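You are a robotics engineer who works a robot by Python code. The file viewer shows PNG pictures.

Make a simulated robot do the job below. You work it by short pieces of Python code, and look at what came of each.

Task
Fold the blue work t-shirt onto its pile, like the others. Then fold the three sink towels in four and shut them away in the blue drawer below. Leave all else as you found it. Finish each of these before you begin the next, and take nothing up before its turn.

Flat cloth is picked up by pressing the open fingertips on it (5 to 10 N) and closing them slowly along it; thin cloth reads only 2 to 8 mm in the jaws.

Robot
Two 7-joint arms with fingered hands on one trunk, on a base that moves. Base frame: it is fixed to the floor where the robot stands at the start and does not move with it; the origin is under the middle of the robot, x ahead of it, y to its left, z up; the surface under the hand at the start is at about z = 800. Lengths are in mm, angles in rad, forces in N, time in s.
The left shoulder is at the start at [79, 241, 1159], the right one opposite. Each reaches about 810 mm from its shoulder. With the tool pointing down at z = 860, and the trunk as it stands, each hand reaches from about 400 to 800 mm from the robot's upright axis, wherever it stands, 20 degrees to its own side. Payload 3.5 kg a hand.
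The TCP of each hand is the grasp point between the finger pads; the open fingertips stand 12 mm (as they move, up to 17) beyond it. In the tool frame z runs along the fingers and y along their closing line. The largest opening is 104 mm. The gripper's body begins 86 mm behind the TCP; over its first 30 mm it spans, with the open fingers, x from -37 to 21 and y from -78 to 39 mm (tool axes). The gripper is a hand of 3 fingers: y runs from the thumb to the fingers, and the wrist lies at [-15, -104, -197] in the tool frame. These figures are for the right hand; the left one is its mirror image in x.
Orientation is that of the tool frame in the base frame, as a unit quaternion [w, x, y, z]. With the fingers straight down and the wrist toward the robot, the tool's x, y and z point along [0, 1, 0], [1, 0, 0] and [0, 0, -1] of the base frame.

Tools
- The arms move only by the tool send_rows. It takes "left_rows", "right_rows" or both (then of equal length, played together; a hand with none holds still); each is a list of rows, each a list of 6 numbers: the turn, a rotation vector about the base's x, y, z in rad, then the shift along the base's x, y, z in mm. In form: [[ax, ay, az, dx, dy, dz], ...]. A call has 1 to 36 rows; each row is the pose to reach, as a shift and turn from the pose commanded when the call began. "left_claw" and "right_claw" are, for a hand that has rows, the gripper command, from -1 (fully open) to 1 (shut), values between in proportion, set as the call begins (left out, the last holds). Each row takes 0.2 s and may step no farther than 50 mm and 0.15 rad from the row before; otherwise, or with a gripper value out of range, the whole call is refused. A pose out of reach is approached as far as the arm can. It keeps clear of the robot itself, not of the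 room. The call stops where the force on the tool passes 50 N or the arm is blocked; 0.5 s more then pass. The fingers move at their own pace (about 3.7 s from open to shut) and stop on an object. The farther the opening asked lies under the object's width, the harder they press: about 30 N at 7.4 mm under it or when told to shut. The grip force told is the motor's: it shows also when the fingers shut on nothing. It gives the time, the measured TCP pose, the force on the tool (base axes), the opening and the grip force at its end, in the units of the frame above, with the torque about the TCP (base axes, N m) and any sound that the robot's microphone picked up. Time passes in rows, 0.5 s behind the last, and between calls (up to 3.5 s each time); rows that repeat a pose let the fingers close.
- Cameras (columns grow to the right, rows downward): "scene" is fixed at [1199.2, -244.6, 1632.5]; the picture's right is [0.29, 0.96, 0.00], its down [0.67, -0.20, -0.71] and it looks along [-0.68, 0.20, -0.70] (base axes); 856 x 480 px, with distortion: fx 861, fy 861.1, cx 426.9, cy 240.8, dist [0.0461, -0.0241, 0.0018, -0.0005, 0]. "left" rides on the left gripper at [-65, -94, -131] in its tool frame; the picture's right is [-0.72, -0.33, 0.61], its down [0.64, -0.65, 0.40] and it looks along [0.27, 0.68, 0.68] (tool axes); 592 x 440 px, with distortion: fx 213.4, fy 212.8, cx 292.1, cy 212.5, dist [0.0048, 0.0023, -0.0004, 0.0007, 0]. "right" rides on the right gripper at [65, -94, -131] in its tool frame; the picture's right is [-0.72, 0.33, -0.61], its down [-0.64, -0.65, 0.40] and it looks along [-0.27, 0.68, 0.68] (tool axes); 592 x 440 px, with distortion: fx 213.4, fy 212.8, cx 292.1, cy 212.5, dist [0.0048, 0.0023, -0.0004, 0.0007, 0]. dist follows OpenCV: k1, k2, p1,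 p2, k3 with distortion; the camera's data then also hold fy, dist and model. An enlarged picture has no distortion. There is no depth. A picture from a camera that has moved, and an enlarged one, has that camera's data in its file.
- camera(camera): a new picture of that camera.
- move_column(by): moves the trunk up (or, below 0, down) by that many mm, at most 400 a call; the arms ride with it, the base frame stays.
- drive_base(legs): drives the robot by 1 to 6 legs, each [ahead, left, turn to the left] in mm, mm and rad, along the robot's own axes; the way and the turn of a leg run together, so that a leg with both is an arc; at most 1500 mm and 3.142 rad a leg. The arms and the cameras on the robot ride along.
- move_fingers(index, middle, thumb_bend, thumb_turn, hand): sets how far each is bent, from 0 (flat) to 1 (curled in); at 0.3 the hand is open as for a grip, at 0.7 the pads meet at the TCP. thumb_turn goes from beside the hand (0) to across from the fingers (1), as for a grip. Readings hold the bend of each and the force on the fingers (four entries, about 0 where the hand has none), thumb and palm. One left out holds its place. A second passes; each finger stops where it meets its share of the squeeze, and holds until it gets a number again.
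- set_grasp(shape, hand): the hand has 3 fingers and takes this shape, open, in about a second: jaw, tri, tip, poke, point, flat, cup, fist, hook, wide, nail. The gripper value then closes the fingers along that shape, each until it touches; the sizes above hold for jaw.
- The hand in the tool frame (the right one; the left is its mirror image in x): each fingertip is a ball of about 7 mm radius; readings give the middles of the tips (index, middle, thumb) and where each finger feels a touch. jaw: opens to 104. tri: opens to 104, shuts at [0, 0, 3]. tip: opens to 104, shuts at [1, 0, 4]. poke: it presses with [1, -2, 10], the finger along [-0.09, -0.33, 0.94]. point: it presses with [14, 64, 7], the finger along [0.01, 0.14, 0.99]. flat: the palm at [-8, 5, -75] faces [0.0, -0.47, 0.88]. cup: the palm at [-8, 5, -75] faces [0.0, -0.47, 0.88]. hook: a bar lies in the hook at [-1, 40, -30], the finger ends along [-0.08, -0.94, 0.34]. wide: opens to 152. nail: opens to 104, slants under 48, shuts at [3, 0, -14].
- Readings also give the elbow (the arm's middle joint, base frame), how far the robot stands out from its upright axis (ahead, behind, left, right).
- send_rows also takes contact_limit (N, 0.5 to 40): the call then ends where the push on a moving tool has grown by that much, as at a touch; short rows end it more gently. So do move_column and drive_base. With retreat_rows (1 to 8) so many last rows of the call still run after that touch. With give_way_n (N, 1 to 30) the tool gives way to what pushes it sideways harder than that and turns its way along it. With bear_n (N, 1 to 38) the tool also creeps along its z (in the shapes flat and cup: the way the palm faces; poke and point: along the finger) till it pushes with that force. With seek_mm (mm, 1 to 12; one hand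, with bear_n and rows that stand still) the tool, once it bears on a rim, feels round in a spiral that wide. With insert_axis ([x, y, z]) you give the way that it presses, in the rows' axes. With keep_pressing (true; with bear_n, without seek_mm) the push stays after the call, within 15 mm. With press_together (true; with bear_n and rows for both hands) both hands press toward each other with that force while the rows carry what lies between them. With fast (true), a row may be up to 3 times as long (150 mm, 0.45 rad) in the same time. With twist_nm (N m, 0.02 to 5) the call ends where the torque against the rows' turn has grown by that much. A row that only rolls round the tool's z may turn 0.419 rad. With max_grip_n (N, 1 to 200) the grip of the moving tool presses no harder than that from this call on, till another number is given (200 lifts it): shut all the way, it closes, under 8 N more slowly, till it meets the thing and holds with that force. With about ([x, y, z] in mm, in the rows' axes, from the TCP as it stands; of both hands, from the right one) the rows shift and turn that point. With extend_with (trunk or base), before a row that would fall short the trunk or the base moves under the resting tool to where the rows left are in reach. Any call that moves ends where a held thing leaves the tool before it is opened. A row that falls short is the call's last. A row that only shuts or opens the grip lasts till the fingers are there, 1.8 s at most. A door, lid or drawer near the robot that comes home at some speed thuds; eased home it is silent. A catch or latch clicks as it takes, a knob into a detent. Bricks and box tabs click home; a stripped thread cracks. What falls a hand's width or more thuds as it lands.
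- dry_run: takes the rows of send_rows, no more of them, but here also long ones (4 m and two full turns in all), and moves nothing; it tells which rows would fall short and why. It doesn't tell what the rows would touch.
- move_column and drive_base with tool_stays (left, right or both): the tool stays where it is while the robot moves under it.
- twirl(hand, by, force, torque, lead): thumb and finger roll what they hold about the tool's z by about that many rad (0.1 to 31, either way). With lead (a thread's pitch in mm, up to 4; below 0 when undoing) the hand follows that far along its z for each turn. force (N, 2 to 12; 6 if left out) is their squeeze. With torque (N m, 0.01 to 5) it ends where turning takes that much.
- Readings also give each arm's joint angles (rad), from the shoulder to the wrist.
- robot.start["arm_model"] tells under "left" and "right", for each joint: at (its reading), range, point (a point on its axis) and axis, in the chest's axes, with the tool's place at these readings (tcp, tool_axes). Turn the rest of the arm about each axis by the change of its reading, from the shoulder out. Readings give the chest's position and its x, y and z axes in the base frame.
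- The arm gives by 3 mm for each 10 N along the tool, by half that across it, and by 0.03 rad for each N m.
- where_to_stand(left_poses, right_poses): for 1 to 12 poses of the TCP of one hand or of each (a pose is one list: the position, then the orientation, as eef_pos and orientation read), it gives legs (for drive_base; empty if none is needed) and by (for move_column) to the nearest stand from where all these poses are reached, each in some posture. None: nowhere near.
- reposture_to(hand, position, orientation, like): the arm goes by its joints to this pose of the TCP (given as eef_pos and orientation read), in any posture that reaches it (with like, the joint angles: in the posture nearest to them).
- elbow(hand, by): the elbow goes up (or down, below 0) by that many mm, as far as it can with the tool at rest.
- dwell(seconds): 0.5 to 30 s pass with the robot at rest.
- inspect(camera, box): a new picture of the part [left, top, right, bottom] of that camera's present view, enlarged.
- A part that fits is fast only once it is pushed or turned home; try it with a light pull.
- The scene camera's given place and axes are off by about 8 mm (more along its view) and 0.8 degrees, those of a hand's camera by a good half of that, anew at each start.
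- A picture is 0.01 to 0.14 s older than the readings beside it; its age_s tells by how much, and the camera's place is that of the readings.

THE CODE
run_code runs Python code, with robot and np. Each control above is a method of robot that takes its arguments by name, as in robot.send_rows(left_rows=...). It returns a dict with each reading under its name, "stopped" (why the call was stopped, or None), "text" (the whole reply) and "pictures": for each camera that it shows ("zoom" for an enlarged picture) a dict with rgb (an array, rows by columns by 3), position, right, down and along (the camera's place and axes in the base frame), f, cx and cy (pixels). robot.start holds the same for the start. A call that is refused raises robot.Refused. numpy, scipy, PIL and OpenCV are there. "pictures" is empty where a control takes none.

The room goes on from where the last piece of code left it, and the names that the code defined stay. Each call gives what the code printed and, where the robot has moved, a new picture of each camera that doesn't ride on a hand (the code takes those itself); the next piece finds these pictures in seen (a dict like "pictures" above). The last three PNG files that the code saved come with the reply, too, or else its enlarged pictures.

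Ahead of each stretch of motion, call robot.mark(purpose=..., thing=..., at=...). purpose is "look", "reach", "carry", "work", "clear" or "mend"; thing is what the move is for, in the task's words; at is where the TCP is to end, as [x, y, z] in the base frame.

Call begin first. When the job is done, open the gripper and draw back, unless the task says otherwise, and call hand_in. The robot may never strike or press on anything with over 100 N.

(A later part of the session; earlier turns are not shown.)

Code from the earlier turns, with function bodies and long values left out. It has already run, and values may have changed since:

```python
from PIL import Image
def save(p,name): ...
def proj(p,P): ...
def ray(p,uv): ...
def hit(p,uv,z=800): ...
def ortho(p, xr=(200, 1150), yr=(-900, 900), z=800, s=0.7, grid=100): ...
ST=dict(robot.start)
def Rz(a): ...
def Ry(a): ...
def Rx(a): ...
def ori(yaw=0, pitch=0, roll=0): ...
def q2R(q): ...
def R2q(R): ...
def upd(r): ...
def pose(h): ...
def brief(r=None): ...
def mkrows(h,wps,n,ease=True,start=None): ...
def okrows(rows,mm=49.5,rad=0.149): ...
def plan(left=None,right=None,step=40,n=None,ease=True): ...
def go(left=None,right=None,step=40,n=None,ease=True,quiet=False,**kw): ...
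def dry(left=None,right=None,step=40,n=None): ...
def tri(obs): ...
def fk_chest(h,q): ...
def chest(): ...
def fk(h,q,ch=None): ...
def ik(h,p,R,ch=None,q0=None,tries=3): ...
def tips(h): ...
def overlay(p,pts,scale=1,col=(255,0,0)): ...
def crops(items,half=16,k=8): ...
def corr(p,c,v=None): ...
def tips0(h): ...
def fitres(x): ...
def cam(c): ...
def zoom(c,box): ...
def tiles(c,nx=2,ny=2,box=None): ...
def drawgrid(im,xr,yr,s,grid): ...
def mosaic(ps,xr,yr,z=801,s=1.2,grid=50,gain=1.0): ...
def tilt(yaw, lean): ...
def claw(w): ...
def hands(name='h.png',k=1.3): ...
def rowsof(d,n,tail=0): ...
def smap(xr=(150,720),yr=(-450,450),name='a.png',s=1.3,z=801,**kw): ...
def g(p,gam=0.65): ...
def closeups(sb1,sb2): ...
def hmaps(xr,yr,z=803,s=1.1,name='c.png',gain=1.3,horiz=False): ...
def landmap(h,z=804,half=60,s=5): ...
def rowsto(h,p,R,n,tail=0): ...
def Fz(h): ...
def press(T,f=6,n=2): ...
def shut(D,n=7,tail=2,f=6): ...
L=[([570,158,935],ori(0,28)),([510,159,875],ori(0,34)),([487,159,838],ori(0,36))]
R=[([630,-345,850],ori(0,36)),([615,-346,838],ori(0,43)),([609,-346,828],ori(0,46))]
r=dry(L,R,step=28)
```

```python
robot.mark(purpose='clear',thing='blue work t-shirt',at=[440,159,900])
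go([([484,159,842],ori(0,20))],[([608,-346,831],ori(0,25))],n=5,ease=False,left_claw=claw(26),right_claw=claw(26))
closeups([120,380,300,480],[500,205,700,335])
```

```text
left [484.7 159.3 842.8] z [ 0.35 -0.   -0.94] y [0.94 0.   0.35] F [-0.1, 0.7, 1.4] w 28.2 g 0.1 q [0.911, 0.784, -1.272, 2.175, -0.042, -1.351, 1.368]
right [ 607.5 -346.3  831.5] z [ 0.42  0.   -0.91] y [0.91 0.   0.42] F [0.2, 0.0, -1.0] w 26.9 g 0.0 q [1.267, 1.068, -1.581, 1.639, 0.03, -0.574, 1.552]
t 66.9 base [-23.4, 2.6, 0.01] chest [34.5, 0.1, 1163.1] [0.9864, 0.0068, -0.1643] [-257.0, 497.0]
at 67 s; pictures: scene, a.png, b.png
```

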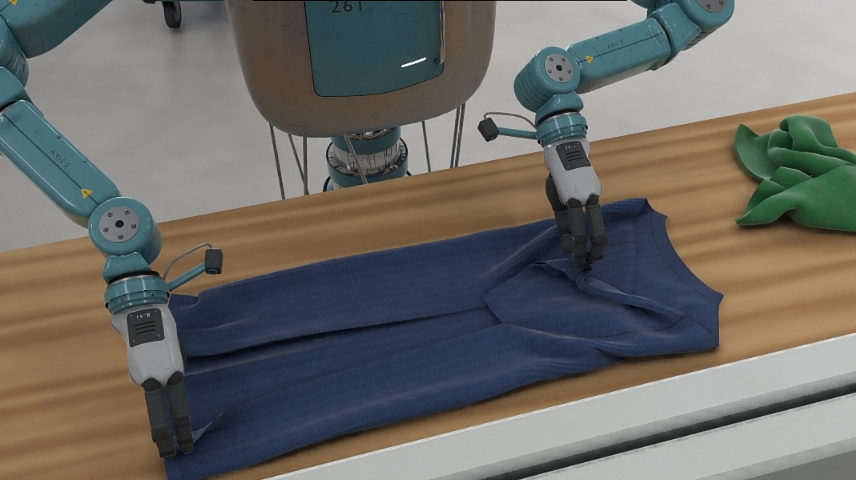

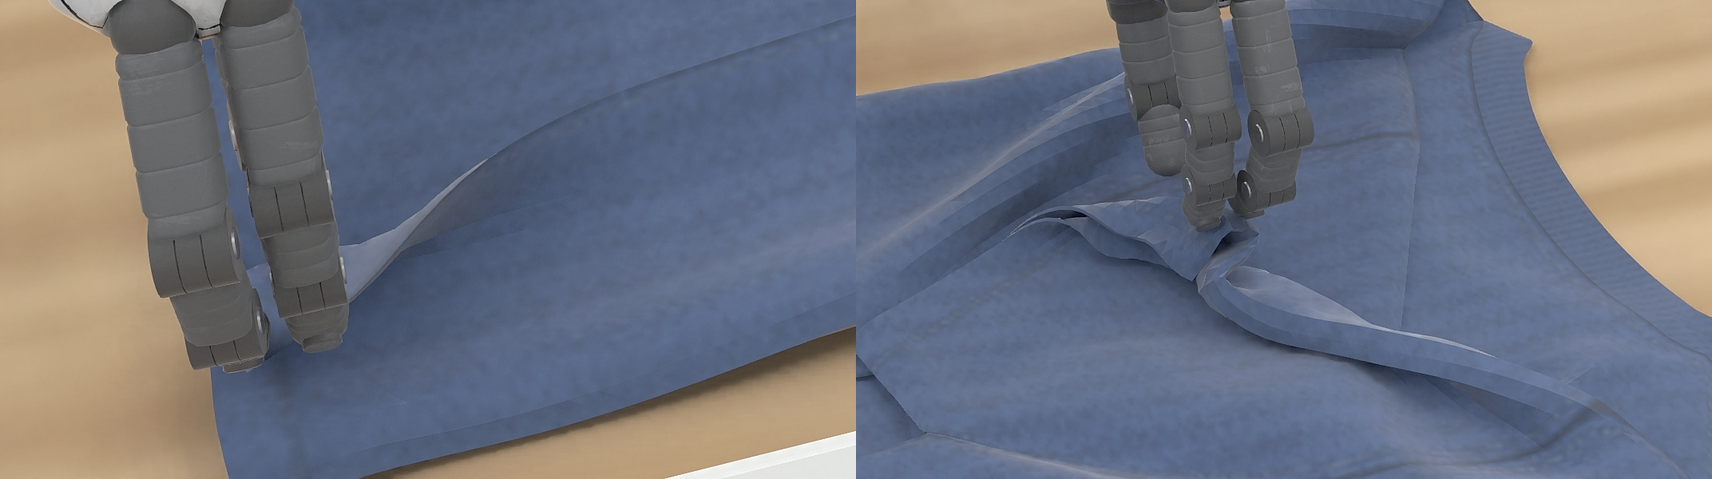

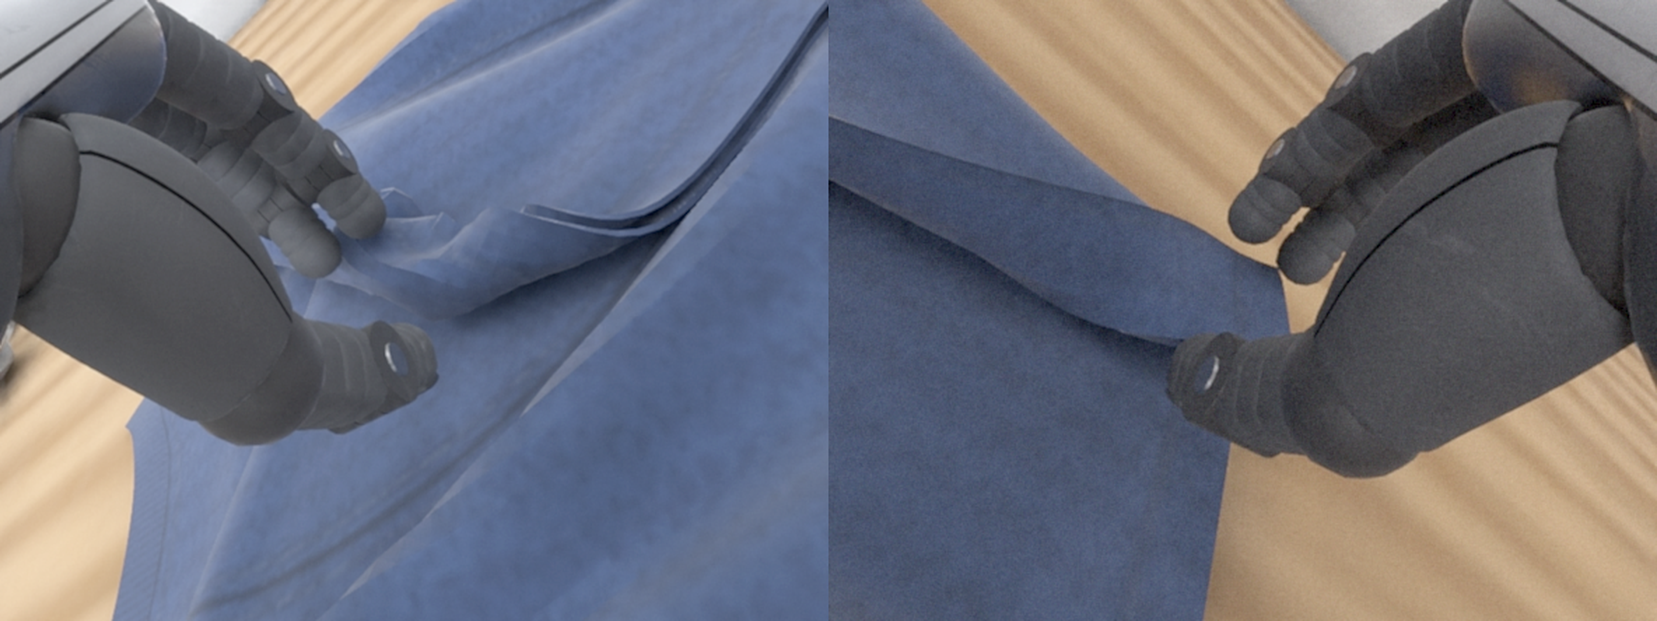

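```python
L=[([478,159,837],ori(0,0)),([440,159,837],ori(0,-4)),([420,170,860],ori(-5,-4)),([420,200,930],ori(-15,-4))]
R=[([603,-346,828],ori(0,0)),([550,-346,828],ori(0,-2)),([525,-346,850],ori(0,-2)),([510,-330,930],ori(10,0))]
go(L,R,step=25)
mosaic(tiles('scene',2,1,[120,150,760,480]),(320,700),(-420,400),z=806,s=1.7,gain=1.4).save('a.png');hands()
```

```text
left [419.3 200.1 929.5] z [-0.07  0.02 -1.  ] y [ 0.96 -0.26 -0.07] F [-0.3, 0.5, 0.2] w 26.2 g 0.1 q [1.164, 0.998, -1.019, 2.32, 0.93, -1.463, 0.916]
right [ 509.5 -329.3  929.4] z [ 0.  0. -1.] y [0.99 0.17 0.  ] F [0.8, 0.1, -0.6] w 26.9 g 0.1 q [1.868, 1.25, -1.838, 1.946, 1.152, -0.885, 0.702]
t 70.1 base [-23.4, 2.6, 0.01] chest [34.6, 0.0, 1162.8] [0.9863, 0.0068, -0.1647] [-257.0, 497.0]
at 70 s; pictures: scene, a.png, h.png
```

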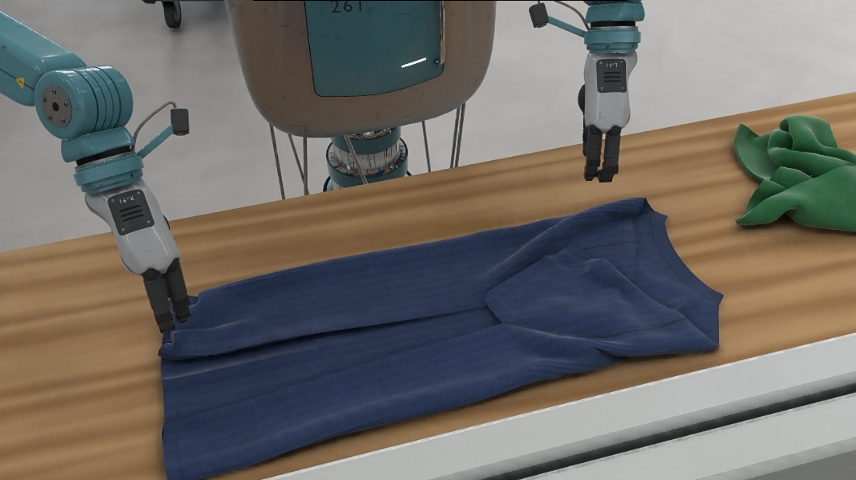

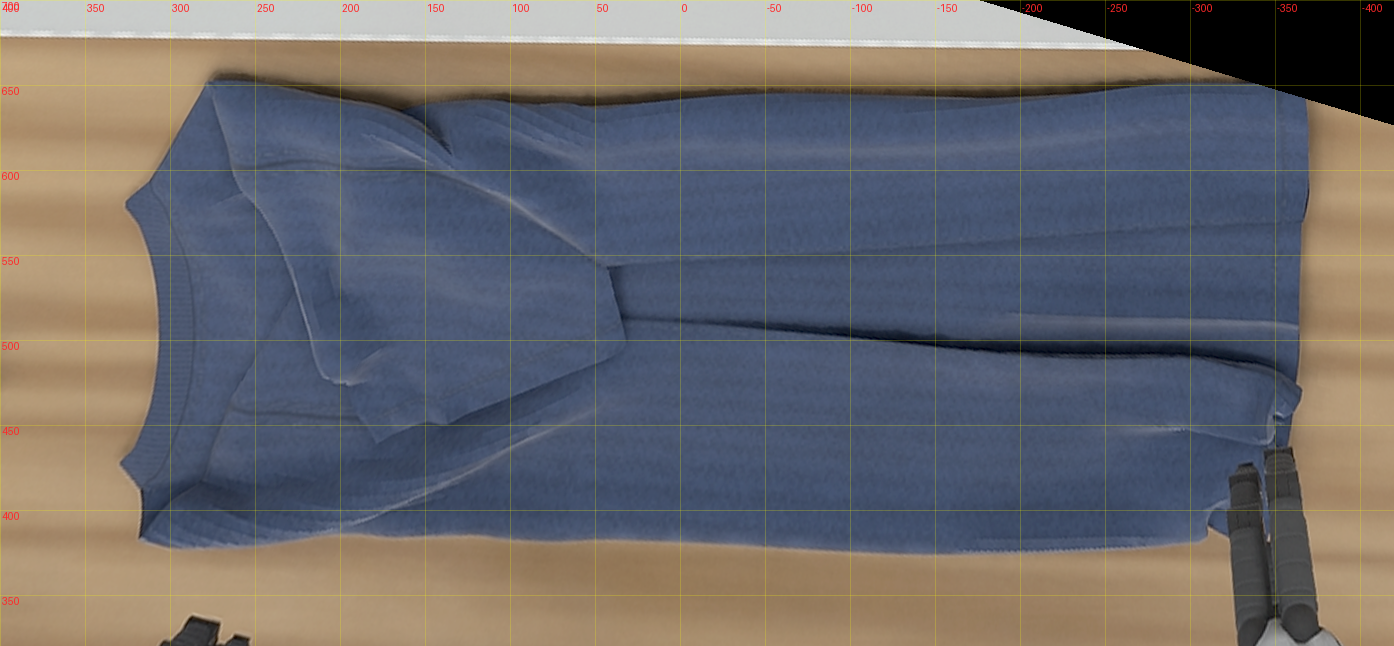

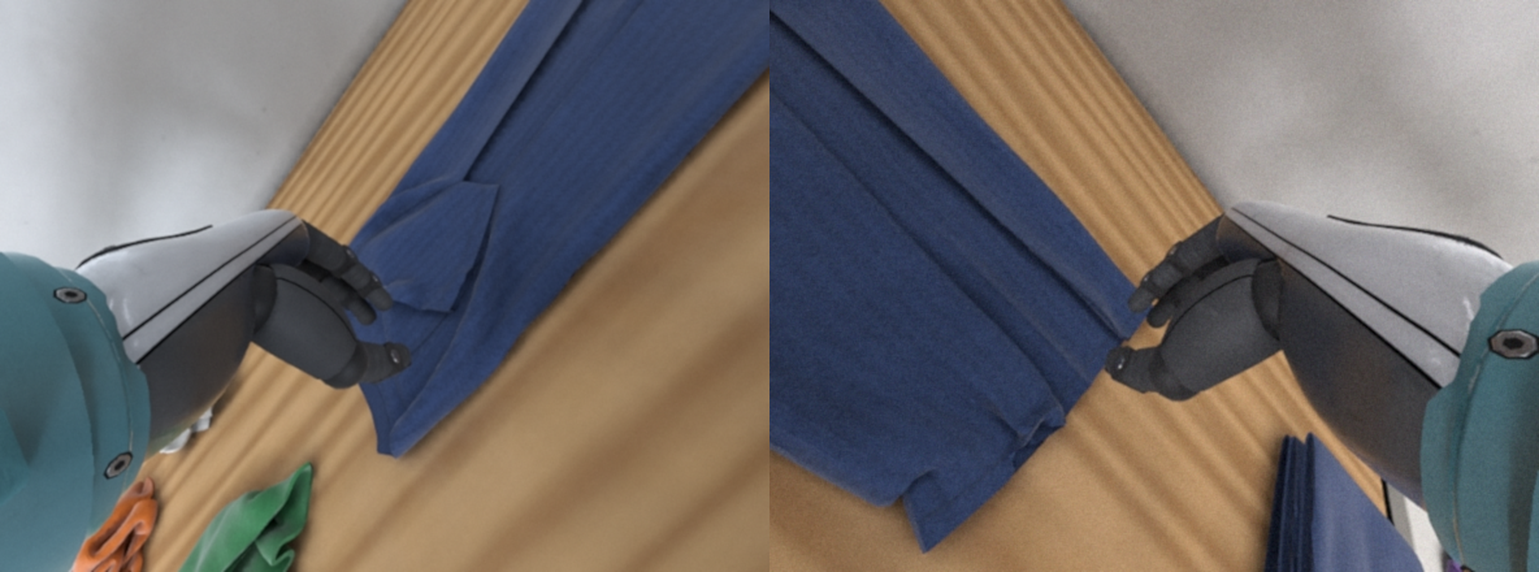

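```python
C0=np.array([[0.9864,0,-0.1644],[0,1,0],[0.1644,0,0.9864]]).T
def chest_at(x,y,hd,dz=0): return np.array([x,y,0])+Rz(hd)@np.array([59,0,1163+dz]),Rz(hd)@C0
def base():
    c,C=chest();hd=np.degrees(np.arctan2(-C[0,1],C[1,1]));return np.array(ST['robot x, y, heading'][:2]),hd
def test(b,**T):
    ch=chest_at(*b);out=[]
    for h,l in T.items():
        for p,R in l:
            e,q=ik(h,np.array(p,float),R,ch);out.append(f'{h[0]} {e:.0f} {np.round(q,2)}')
    print(b,*out,sep='\n   ')
PL=([425,-328,815],ori(83));PR=([605,-335,815],ori(95))
print(robot.where_to_stand(left_poses=[PL[0]+R2q(PL[1])],right_poses=[PR[0]+R2q(PR[1])])['text'])
for b in((-30,-520,30),(0,-500,28),(-30,-560,35)): test(b,left=[PL],right=[PR])
for b in((60,-70,45),(60,0,38),(80,50,35)): test(b,left=[([420,290,830],ori(83,-25)),([415,260,815],ori(85))],right=[([605,290,830],ori(95,-25)),([605,260,815],ori(95))])
print(robot.where_to_stand(left_poses=[[425,-328,815]+R2q(ori(-90))],right_poses=[PR[0]+R2q(ori(90))])['text'])
for y in (-400,-500,-600,-700,-800):
  print(y,[ (x,robot.where_to_stand(left_poses=[[x,y+240,815]+R2q(ori(0))],right_poses=[[x,y-240,815]+R2q(ori(0))])['text'].replace('\n',' ')) for x in (700,760,820)])
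```

```text
legs: [[75.0, -375.0, 0.0], [0.0, 0.0, 0.262]]
by: 0.0
(-30, -520, 30)
   l 0 [ 1.27 -0.28 -1.49  1.09  0.57 -1.95  2.19]
   r 0 [ 1.55  0.42 -1.78  0.84  2.21 -0.81 -1.03]
(0, -500, 28)
   l 0 [ 1.32 -0.21 -1.61  1.29  0.75 -2.    2.4 ]
   r 0 [ 1.6   0.5  -1.88  1.08  2.18 -0.7  -0.91]
(-30, -560, 35)
   l 0 [ 1.15 -0.32 -1.29  1.02  0.25 -1.92  1.95]
   r 0 [ 1.54  0.47 -1.76  0.85  2.17 -0.79 -0.96]
(60, -70, 45)
   l 0 [ 1.07  0.01 -0.95  1.36  0.53 -1.9   1.58]
   l 0 [ 0.78 -0.19 -0.97  1.47 -0.27 -2.01  1.5 ]
   r 0 [ 1.55 -0.04 -1.61  0.25  1.68 -1.21 -0.61]
   r 0 [ 1.56  0.58 -1.78  1.24  1.74 -0.6  -0.33]
(60, 0, 38)
   l 0 [ 1.05  0.11 -1.06  1.6   0.64 -1.98  1.89]
   l 0 [ 0.49 -0.37 -0.78  1.58 -0.75 -2.01  1.32]
   r 0 [ 1.58  0.16 -1.68  0.78  1.64 -1.17 -0.39]
   r 0 [ 1.58  0.6  -1.82  1.35  1.76 -0.59 -0.38]
(80, 50, 35)
   l 0 [ 1.07  0.17 -1.2   1.77  0.76 -2.01  2.15]
   l 0 [ 1.42 -0.1  -1.79  1.67  0.95 -2.01  2.66]
   r 0 [ 1.61  0.3  -1.73  1.13  1.59 -1.14 -0.23]
   r 0 [ 1.6   0.68 -1.86  1.54  1.65 -0.56 -0.28]
legs: [[150.0, -150.0, 0.0]]
by: 0.0
-400 [(700, 'legs: [[150.0, -225.0, 0.0]] by: 0.0'), (760, 'legs: [[150.0, -225.0, 0.0]] by: 0.0'), (820, 'legs: None by: None')]
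-500 [(700, 'legs: [[75.0, -450.0, 0.0]] by: 0.0'), (760, 'legs: [[75.0, -450.0, 0.0]] by: 0.0'), (820, 'legs: None by: None')]
-600 [(700, 'legs: [[75.0, -600.0, 0.0]] by: 0.0'), (760, 'legs: [[75.0, -600.0, 0.0]] by: 0.0'), (820, 'legs: None by: None')]
-700 [(700, 'legs: [[75.0, -675.0, 0.0]] by: 0.0'), (760, 'legs: [[75.0, -675.0, 0.0]] by: 0.0'), (820, 'legs: None by: None')]
-800 [(700, 'legs: [[75.0, -675.0, 0.0]] by: 0.0'), (760, 'legs: None by: None'), (820, 'legs: None by: None')]
at 70 s; pictures: scene
```

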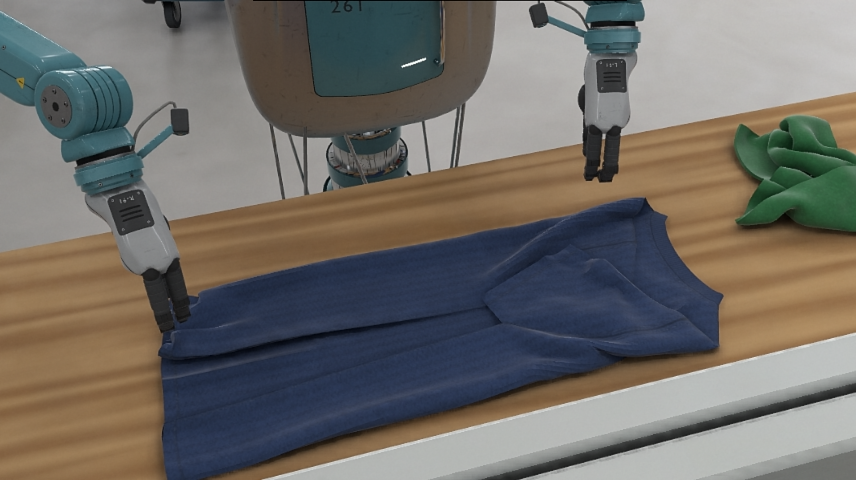

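```python
brief()
for b in((20,-620,42),(20,-660,48),(10,-580,38)): test(b,left=[PL],right=[PR])
for b in((70,-60,50),(70,-100,55),(90,-40,50)): test(b,left=[([420,290,830],ori(83,-20)),([415,260,815],ori(83))],right=[([605,290,830],ori(95,-20)),([605,260,815],ori(95))])
a=zoom('scene',[140,270,300,480]);c=zoom('right',[60,200,340,440])
Image.fromarray(g(c)).resize((1184,888),Image.LANCZOS).save('a.png')
hmaps((350,690),(-400,-200),z=808,s=2.5,horiz=True)
```

```text
left [419.3 200.1 929.5] z [-0.07  0.02 -1.  ] y [ 0.96 -0.26 -0.07] F [-0.3, 0.5, 0.2] w 26.2 g 0.1 q [1.164, 0.998, -1.019, 2.32, 0.93, -1.463, 0.916]
right [ 509.5 -329.3  929.4] z [ 0.  0. -1.] y [0.99 0.17 0.  ] F [0.8, 0.1, -0.6] w 26.9 g 0.1 q [1.868, 1.25, -1.838, 1.946, 1.152, -0.885, 0.702]
t 70.1 base [-23.4, 2.6, 0.01] chest [34.6, 0.0, 1162.8] [0.9863, 0.0068, -0.1647] [-257.0, 497.0]
(20, -620, 42)
   l 0 [ 1.01 -0.23 -1.18  1.25  0.05 -1.97  1.76]
   r 0 [ 1.57  0.6  -1.8   1.15  1.94 -0.63 -0.59]
(20, -660, 48)
   l 0 [ 1.11 -0.28 -1.25  1.1   0.17 -1.82  1.73]
   r 0 [ 1.58  0.65 -1.84  1.14  1.95 -0.6  -0.55]
(10, -580, 38)
   l 0 [ 0.85 -0.33 -1.    1.25 -0.25 -2.01  1.64]
   r 0 [ 1.58  0.59 -1.83  1.14  2.02 -0.65 -0.69]
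(70, -60, 50)
   l 0 [ 1.11 -0.07 -1.09  1.35  0.5  -1.88  1.64]
   l 0 [ 1.09 -0.14 -1.37  1.44  0.26 -1.97  1.85]
   r 0 [ 1.63  0.44 -1.77  1.02  1.68 -1.02 -0.22]
   r 0 [ 1.57  0.78 -1.8   1.45  1.59 -0.57 -0.16]
(70, -100, 55)
   l 0 [ 1.24 -0.13 -1.19  1.14  0.63 -1.72  1.56]
   l 0 [ 1.15 -0.18 -1.39  1.31  0.3  -1.84  1.77]
   r 0 [ 1.62  0.44 -1.78  0.93  1.72 -1.02 -0.25]
   r 0 [ 1.6   0.8  -1.86  1.4   1.63 -0.53 -0.14]
(90, -40, 50)
   l 0 [ 1.05 -0.04 -1.1   1.49  0.49 -1.95  1.69]
   l 0 [ 1.16 -0.11 -1.51  1.55  0.42 -2.01  2.03]
   r 0 [ 1.63  0.53 -1.77  1.23  1.59 -1.01 -0.08]
   r 0 [ 1.6   0.84 -1.87  1.6   1.46 -0.53  0.  ]
at 70 s; pictures: a.png, c.png
```

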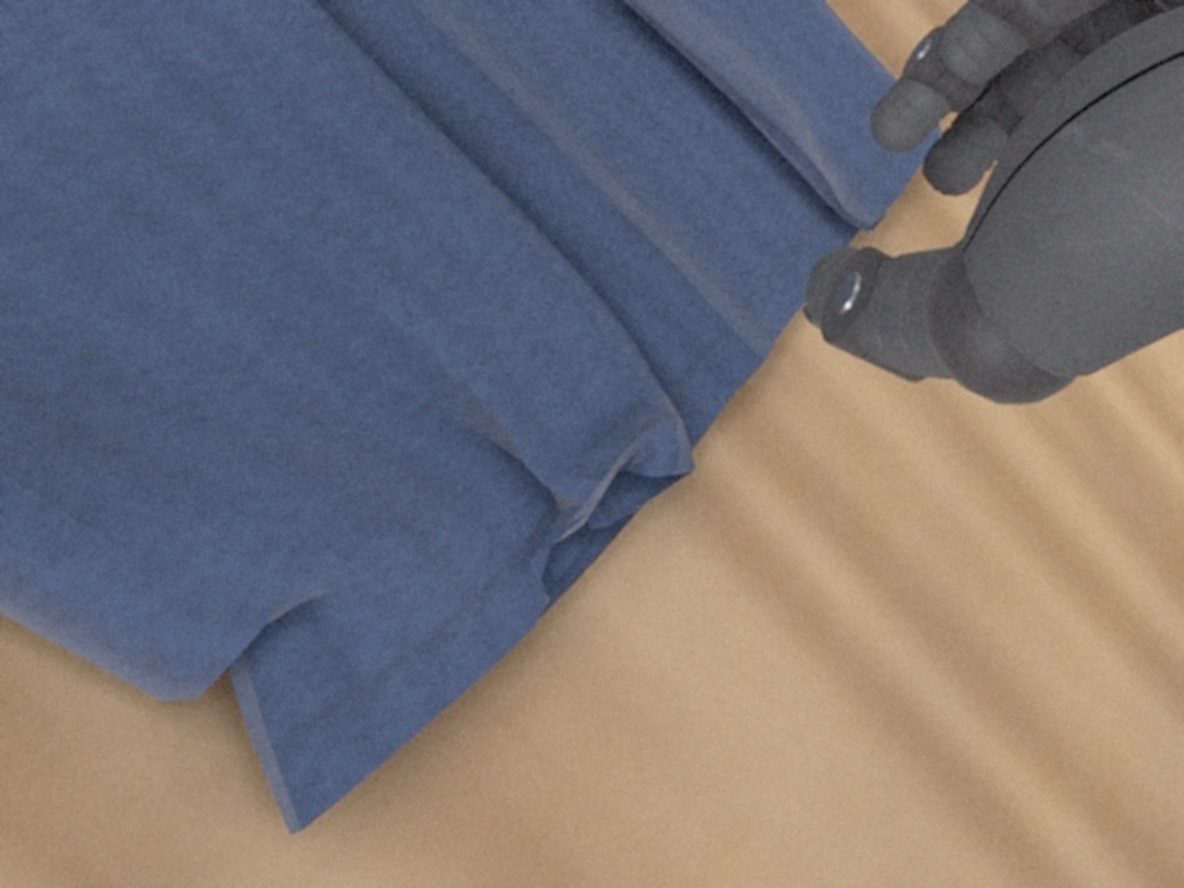

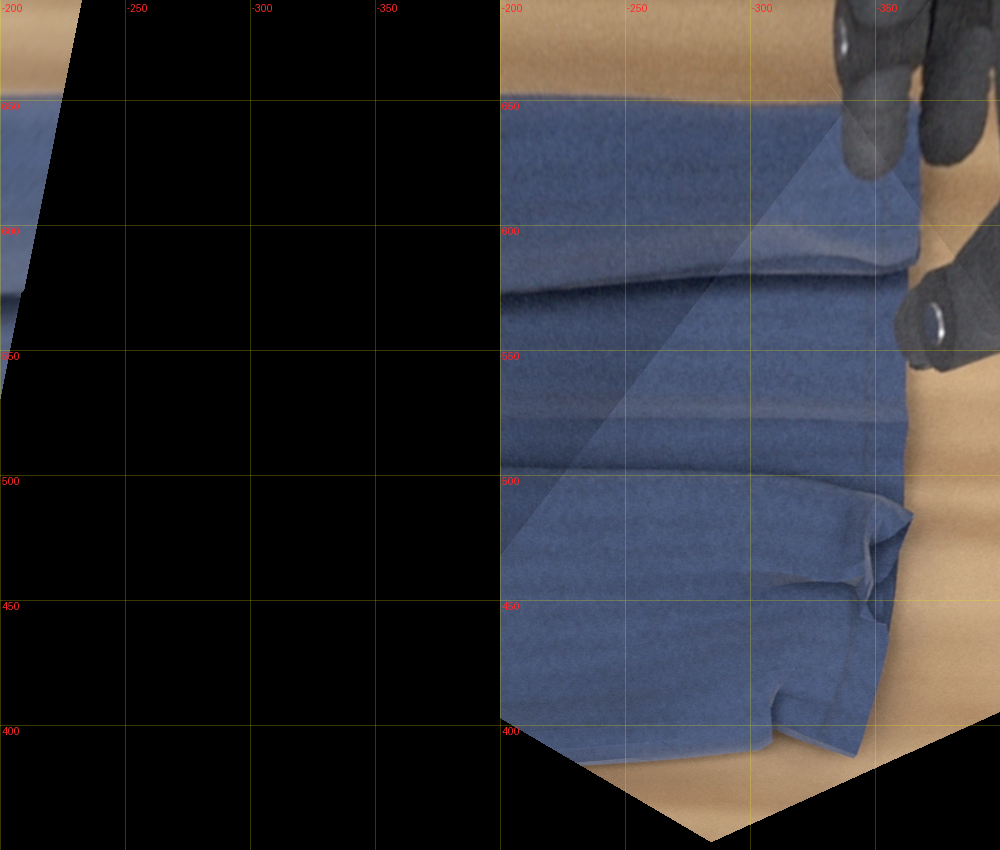

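```python
def leg_to(x,y,hd):
    b,h0=base();d=Rz(-h0)[:2,:2]@(np.array([x,y])-b);th=np.radians((hd-h0+180)%360-180)
    if abs(th)<1e-3: return [float(d[0]),float(d[1]),0.0]
    V=np.array([[np.sin(th),-(1-np.cos(th))],[1-np.cos(th),np.sin(th)]])/th
    a=np.linalg.solve(V,d);return [float(a[0]),float(a[1]),float(th)]
def drive_to(x,y,hd,**kw):
    l=leg_to(x,y,hd);print('leg',np.round(l,3));r=upd(robot.drive_base(legs=[l],**kw));brief(r);print(base());return r
robot.mark(purpose='reach',thing='blue work t-shirt: hem',at=[425,-320,815])
drive_to(15,-645,47)
LP,RP=hands()
```

```text
leg [-231.443 -625.529    0.813]
left [ 181.  -205.2  929.8] z [-0.06 -0.04 -1.  ] y [ 0.84  0.53 -0.07] F [-0.7, 1.1, 1.1] w 26.2 g 0.0 q [1.166, 0.997, -1.019, 2.316, 0.929, -1.464, 0.916]
right [ 629.7 -500.3  929.6] z [ 0.  0. -1.] y [0.55 0.84 0.  ] F [0.2, 0.7, 0.8] w 26.9 g 0.1 q [1.868, 1.25, -1.838, 1.944, 1.154, -0.883, 0.7]
t 73.7 base [22.4, -662.8, 0.823] chest [64.5, -623.6, 1162.8] [0.6672, 0.7265, -0.1644] [-257.0, 497.0]
(array([  22.4, -662.8]), np.float64(47.43148111154768))
at 74 s; pictures: scene, h.png
```

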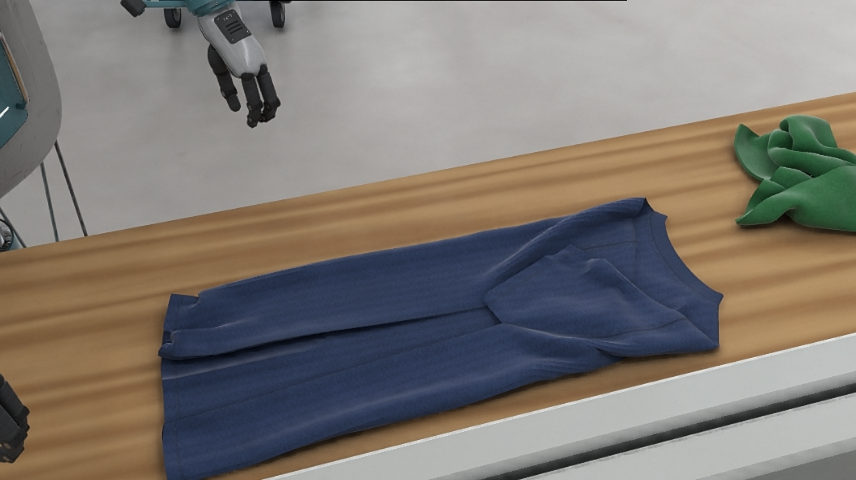

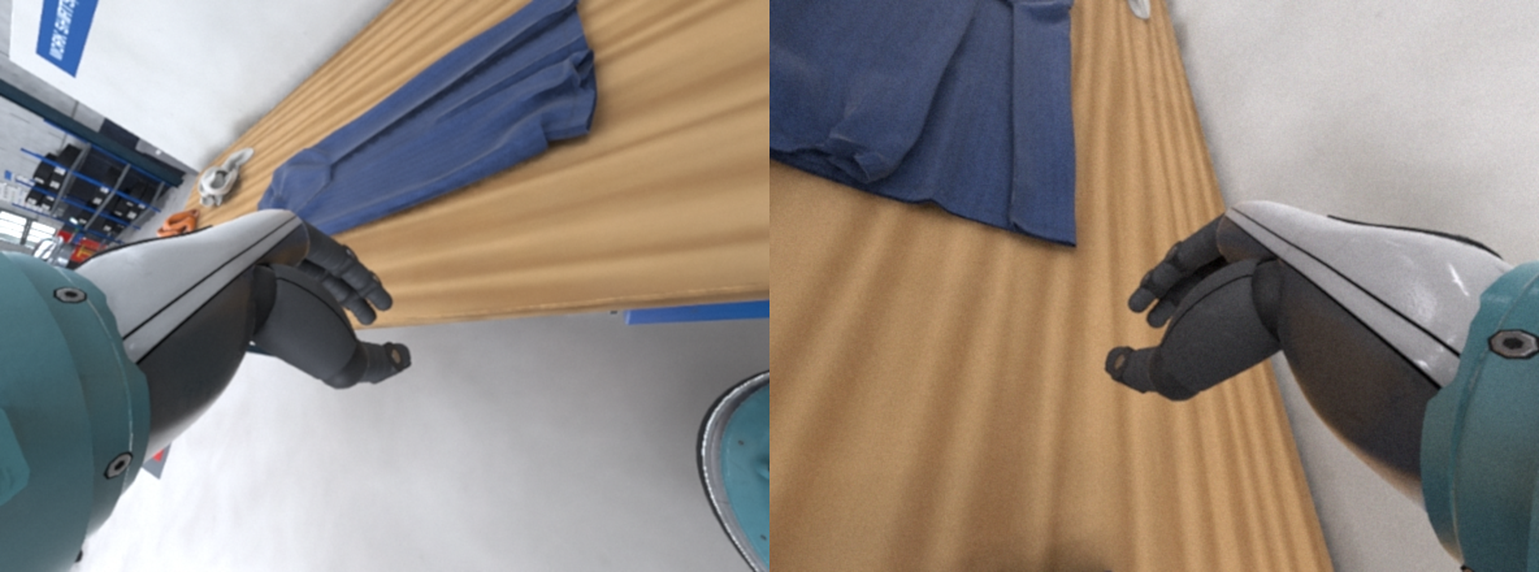

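```python
L=[([380,-300,890],ori(75)),([422,-319,835],ori(85,1.5))]
R=[([615,-360,890],ori(85)),([612,-333,835],ori(93,1.5))]
r=dry(L,R)
if 'every row is in reach' in r['text']:
    go(L,R,left_claw=claw(40),right_claw=claw(40),step=35)
    Image.fromarray(np.hstack([landmap('left',808),landmap('right',808)])).save('a.png')
```

```text
every row is in reach
left fingertips at the last pose, as now bent (base frame): [[430.0, -299.0, 831.0], [413.0, -297.0, 831.0], [420.0, -339.0, 831.0]]
right fingertips at the last pose, as now bent (base frame): [[605.0, -312.0, 831.0], [622.0, -311.0, 831.0], [613.0, -353.0, 831.0]]
left [ 421.9 -318.2  834.6] z [ 0.    0.02 -1.  ] y [0.09 1.   0.02] F [-1.3, 1.2, -0.5] w 39.7 g 0.0 q [1.403, -0.19, -1.602, 1.182, 0.654, -1.784, 2.009]
right [ 611.7 -332.9  834.2] z [-0.    0.03 -1.  ] y [-0.05  1.    0.03] F [0.2, 0.2, -0.2] w 39.7 g 0.1 q [1.527, 0.654, -1.66, 1.148, 1.792, -0.674, -0.456]
t 76.4 base [22.1, -662.4, 0.823] chest [64.0, -622.6, 1162.7] [0.6677, 0.726, -0.1647] [-257.0, 497.0]
at 76 s; pictures: scene, a.png
```

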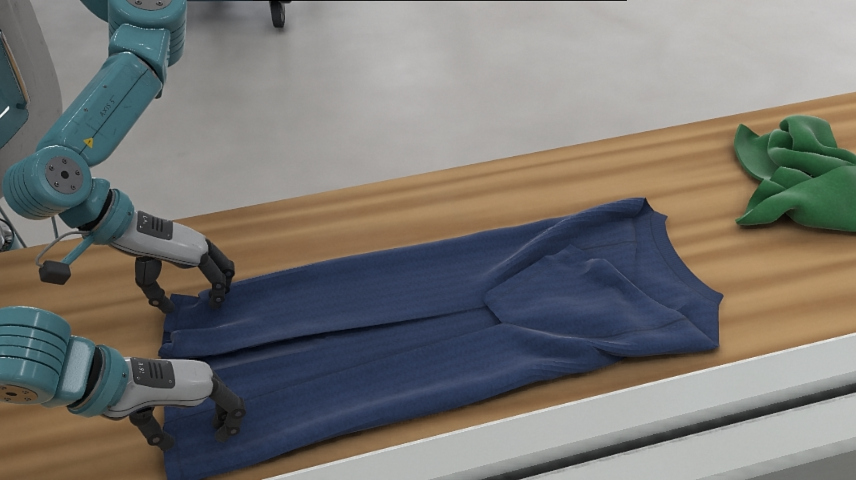

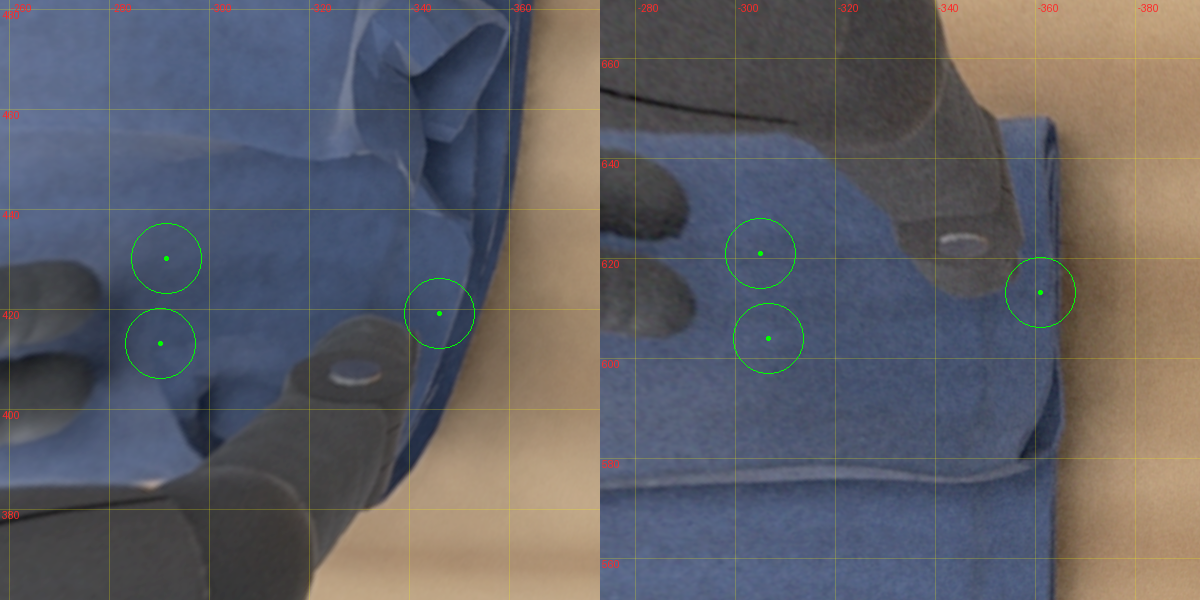

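```python
press({'left':([422,-317,816],ori(85,1.5)),'right':([612,-329,816],ori(93,1.5))},f=7,n=3)
shut({'left':[1.5,17,0],'right':[-1,17,0]},n=8,tail=2,f=7)
robot.mark(purpose='work',thing='blue work t-shirt: fold the hem up to the collar',at=[420,270,835])
pl,Rl=pose('left');pr,Rr=pose('right')
go([(pl+[0,22,50],ori(85,0))],[(pr+[0,22,50],ori(93,0))],n=4)
closeups([100,230,300,370],[100,340,300,480])
```

```text
left [ 422.2 -317.7  816.1] z [ 0.    0.02 -1.  ] y [0.09 1.   0.02] F [-1.6, 0.8, 9.1] w 40.0 g 0.0 q [1.368, -0.199, -1.616, 1.14, 0.627, -1.742, 2.005]
right [ 611.5 -328.3  816. ] z [ 0.    0.02 -1.  ] y [-0.05  1.    0.02] F [-0.3, -1.8, 8.6] w 38.7 g 0.1 q [1.482, 0.614, -1.641, 1.082, 1.794, -0.661, -0.494]
t 78.2 base [22.1, -662.4, 0.823] chest [63.0, -623.4, 1162.8] [0.6679, 0.7261, -0.1635] [-257.0, 497.0]
left [ 423.7 -300.9  816.6] z [ 0.01  0.02 -1.  ] y [0.09 1.   0.02] F [-0.5, 0.0, 5.9] w 0.0 g 29.9 q [1.375, -0.175, -1.607, 1.126, 0.623, -1.716, 1.976]
right [ 610.7 -311.2  815.7] z [ 0.    0.03 -1.  ] y [-0.05  1.    0.03] F [0.2, -1.2, 6.1] w 0.0 g 29.8 q [1.475, 0.553, -1.62, 1.0, 1.808, -0.674, -0.524]
t 80.7 base [22.1, -662.4, 0.823] chest [63.4, -623.3, 1162.8] [0.6679, 0.7261, -0.1637] [-257.0, 497.0]
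left [ 423.1 -277.7  864.5] z [-0.    0.01 -1.  ] y [0.08 1.   0.01] F [-0.5, 0.7, -0.3] w 0.0 g 30.1 q [1.454, -0.117, -1.525, 1.19, 0.67, -1.782, 1.909]
right [ 610.5 -289.4  861.8] z [-0. -0. -1.] y [-0.05  1.    0.  ] F [-0.6, 1.8, -0.8] w 0.0 g 30.5 q [1.562, 0.489, -1.597, 0.937, 1.799, -0.798, -0.48]
t 82.1 base [22.1, -662.4, 0.823] chest [64.1, -622.5, 1162.7] [0.6677, 0.726, -0.1648] [-257.0, 497.0]
at 82 s; pictures: scene, a.png, b.png
```

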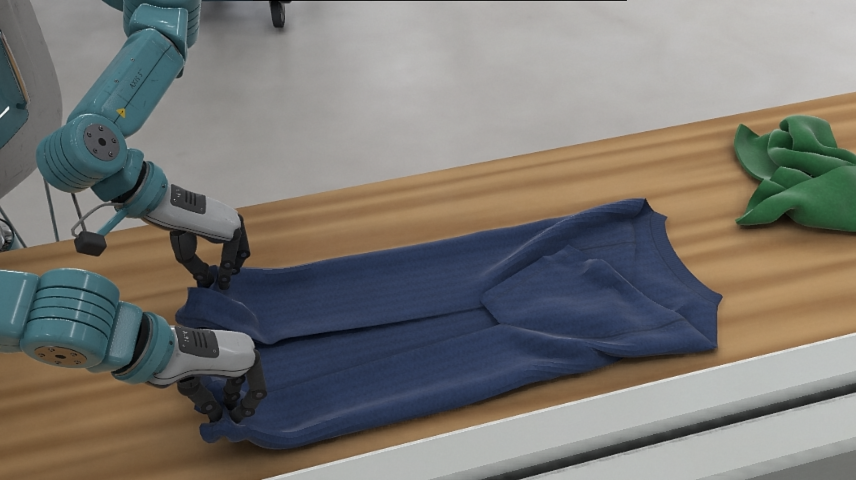

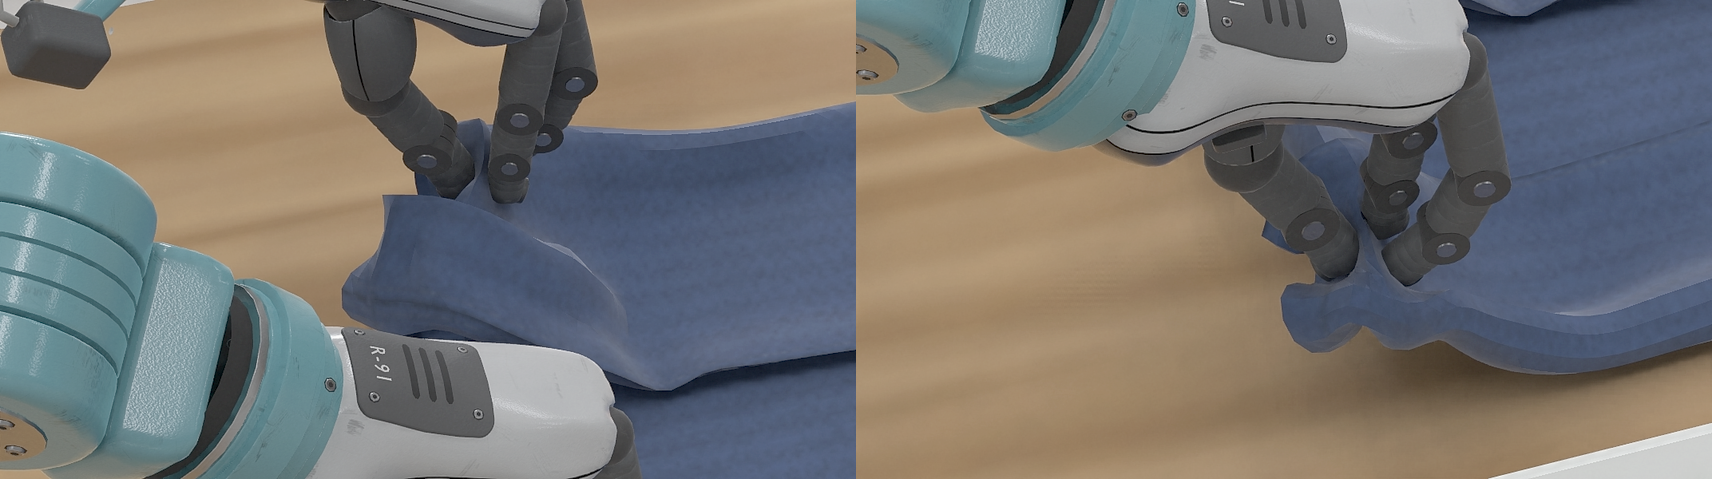

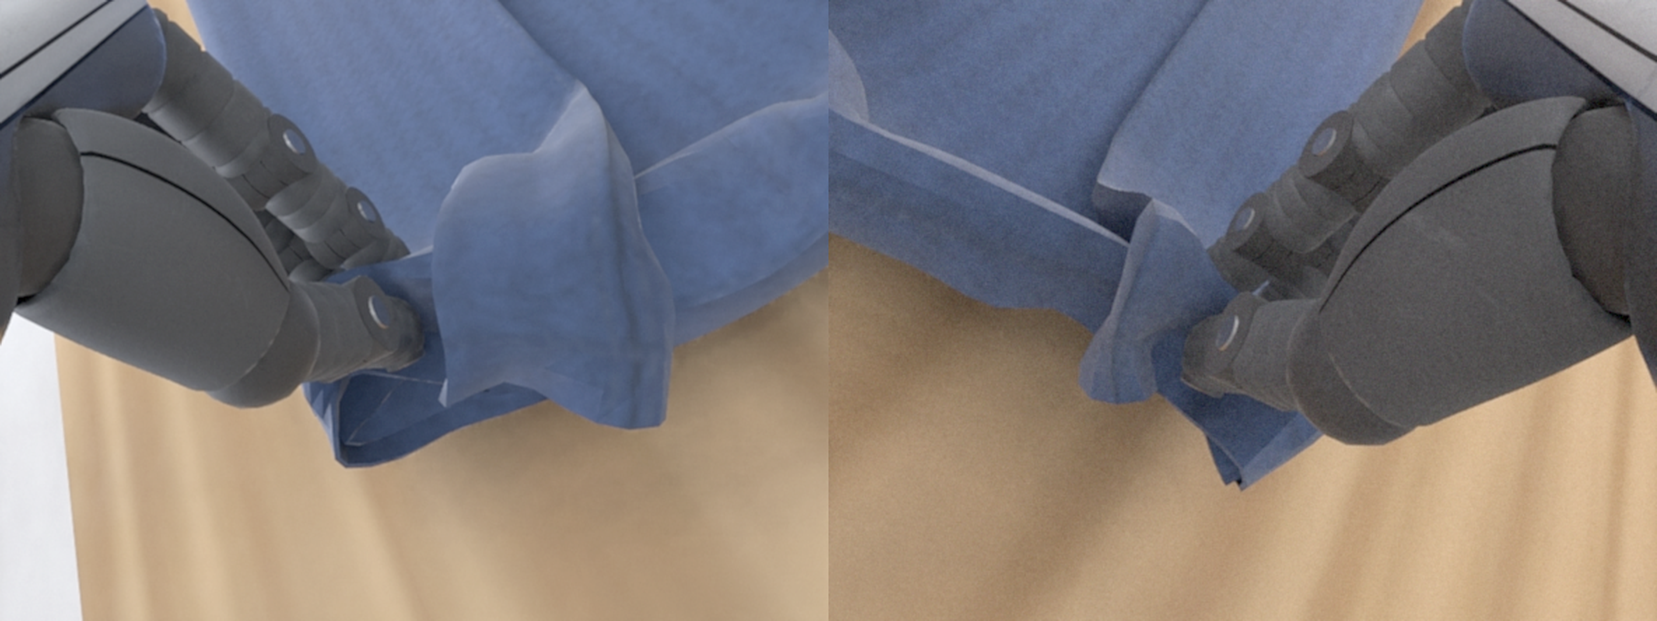

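```python
brief()
L=[([423,-215,935],ori(85,0)),([423,-160,1005],ori(85,0))]
R=[([611,-226,935],ori(93,0)),([611,-171,1005],ori(93,0))]
r=dry(L,R,step=35)
if 'every row is in reach' in r['text']:
    go(L,R,step=35)
    hands()
```

```text
left [ 423.1 -277.7  864.5] z [-0.    0.01 -1.  ] y [0.08 1.   0.01] F [-0.5, 0.7, -0.3] w 0.0 g 30.1 q [1.454, -0.117, -1.525, 1.19, 0.67, -1.782, 1.909]
right [ 610.5 -289.4  861.8] z [-0. -0. -1.] y [-0.05  1.    0.  ] F [-0.6, 1.8, -0.8] w 0.0 g 30.5 q [1.562, 0.489, -1.597, 0.937, 1.799, -0.798, -0.48]
t 82.1 base [22.1, -662.4, 0.823] chest [64.1, -622.5, 1162.7] [0.6677, 0.726, -0.1648] [-257.0, 497.0]
right hand would fall short: row 4, 5, 6, 7 (row 4: the arm is stretched; short by 12.0 mm and 0.0 rad; no clear posture reaches the last pose from here; it does with the base 100.0 mm ahead and 0.0 to the left; it does with the tool turned by [0.384, -0.349, 0.0] rad about the base axes; with extend_with the robot looks for a place from which the rows are in reach)
left fingertips at the last pose, as now bent (base frame): [[429.0, -159.0, 1001.0], [413.0, -157.0, 1000.0], [422.0, -173.0, 1001.0]]
right fingertips at the last pose, as now bent (base frame): [[605.0, -171.0, 1001.0], [622.0, -167.0, 999.0], [613.0, -186.0, 1000.0]]
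at 82 s; pictures: scene
```

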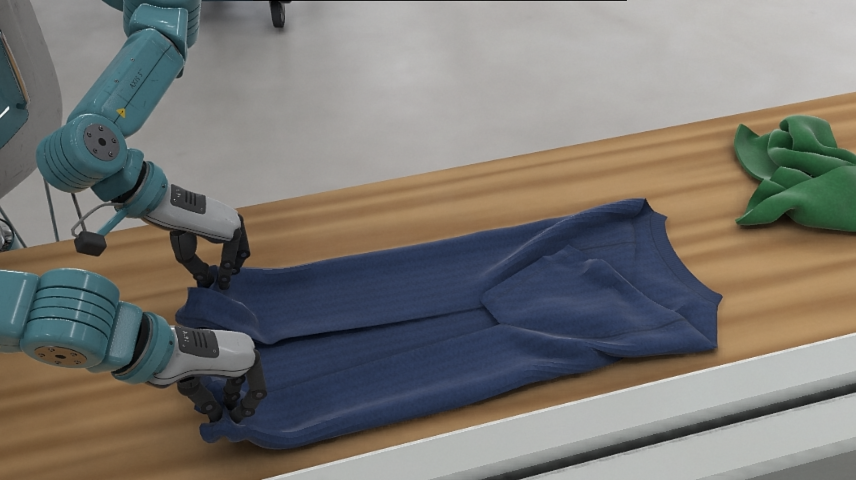

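```python
for b in((25,-530,47),(30,-520,42),(30,-500,38)):
    test(b,left=[([423,-278,864],ori(85)),([423,-160,1005],ori(85))],right=[([611,-289,862],ori(93)),([611,-171,1005],ori(93))])
```

```text
(25, -530, 47)
   l 0 [ 1.39 -0.36 -1.55  1.2   0.68 -1.96  2.11]
   l 0 [ 1.7  -0.13 -1.37  1.28  0.85 -2.01  1.86]
   r 0 [ 1.56  0.96 -1.64  1.52  1.69 -0.73 -0.34]
   r 0 [ 1.74  0.58 -1.42  1.1   1.7  -1.09 -0.32]
(30, -520, 42)
   l 0 [ 1.42 -0.26 -1.58  1.34  0.77 -2.01  2.24]
   l 0 [ 1.78  0.01 -1.48  1.44  1.03 -2.01  2.03]
   r 0 [ 1.57  0.84 -1.64  1.47  1.7  -0.74 -0.37]
   r 0 [ 1.76  0.45 -1.45  1.02  1.74 -1.08 -0.36]
(30, -500, 38)
   l 0 [ 1.48 -0.22 -1.65  1.4   0.9  -2.01  2.38]
   l 0 [ 1.83  0.07 -1.55  1.54  1.15 -2.01  2.16]
   r 0 [ 1.56  0.78 -1.64  1.44  1.72 -0.76 -0.42]
   r 0 [ 1.77  0.38 -1.46  0.99  1.77 -1.08 -0.4 ]
at 82 s; pictures: none, as the robot has not moved
```

```python
L=[([423,-250,915],ori(85,2)),([423,-226,965],ori(85,4))]
R=[([611,-261,915],ori(93,2)),([611,-237,965],ori(93,4))]
r=dry(L,R,step=35)
def ride(dx,dy,**kw):
    b,h=base();return drive_to(b[0]+dx,b[1]+dy,h,**kw)
if 'every row is in reach' in r['text']:
    go(L,R,step=35,quiet=True)
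    ride(0,320)
    hands()
```

```text
every row is in reach
left fingertips at the last pose, as now bent (base frame): [[429.0, -225.0, 961.0], [413.0, -222.0, 960.0], [422.0, -239.0, 960.0]]
right fingertips at the last pose, as now bent (base frame): [[605.0, -237.0, 961.0], [622.0, -233.0, 960.0], [613.0, -251.0, 959.0]]
leg [235.517 216.637   0.   ]
left [415.8  94.1 964.3] z [ 0.    0.06 -1.  ] y [0.08 0.99 0.06] F [-0.3, 0.5, -0.1] w 0.0 g 29.3 q [1.721, -0.035, -1.566, 1.225, 0.874, -1.792, 1.834]
right [604.4  84.6 964.3] z [-0.01  0.07 -1.  ] y [-0.06  1.    0.07] F [-0.4, 0.5, -0.3] w 0.0 g 30.2 q [1.707, 0.34, -1.511, 0.723, 1.847, -0.939, -0.518]
t 86.4 base [20.8, -351.5, 0.836] chest [59.9, -304.7, 1162.4] [0.6625, 0.7306, -0.1652] [-256.0, 498.0]
(array([  20.8, -351.5]), np.float64(47.800697029189244))
at 86 s; pictures: scene, h.png
```

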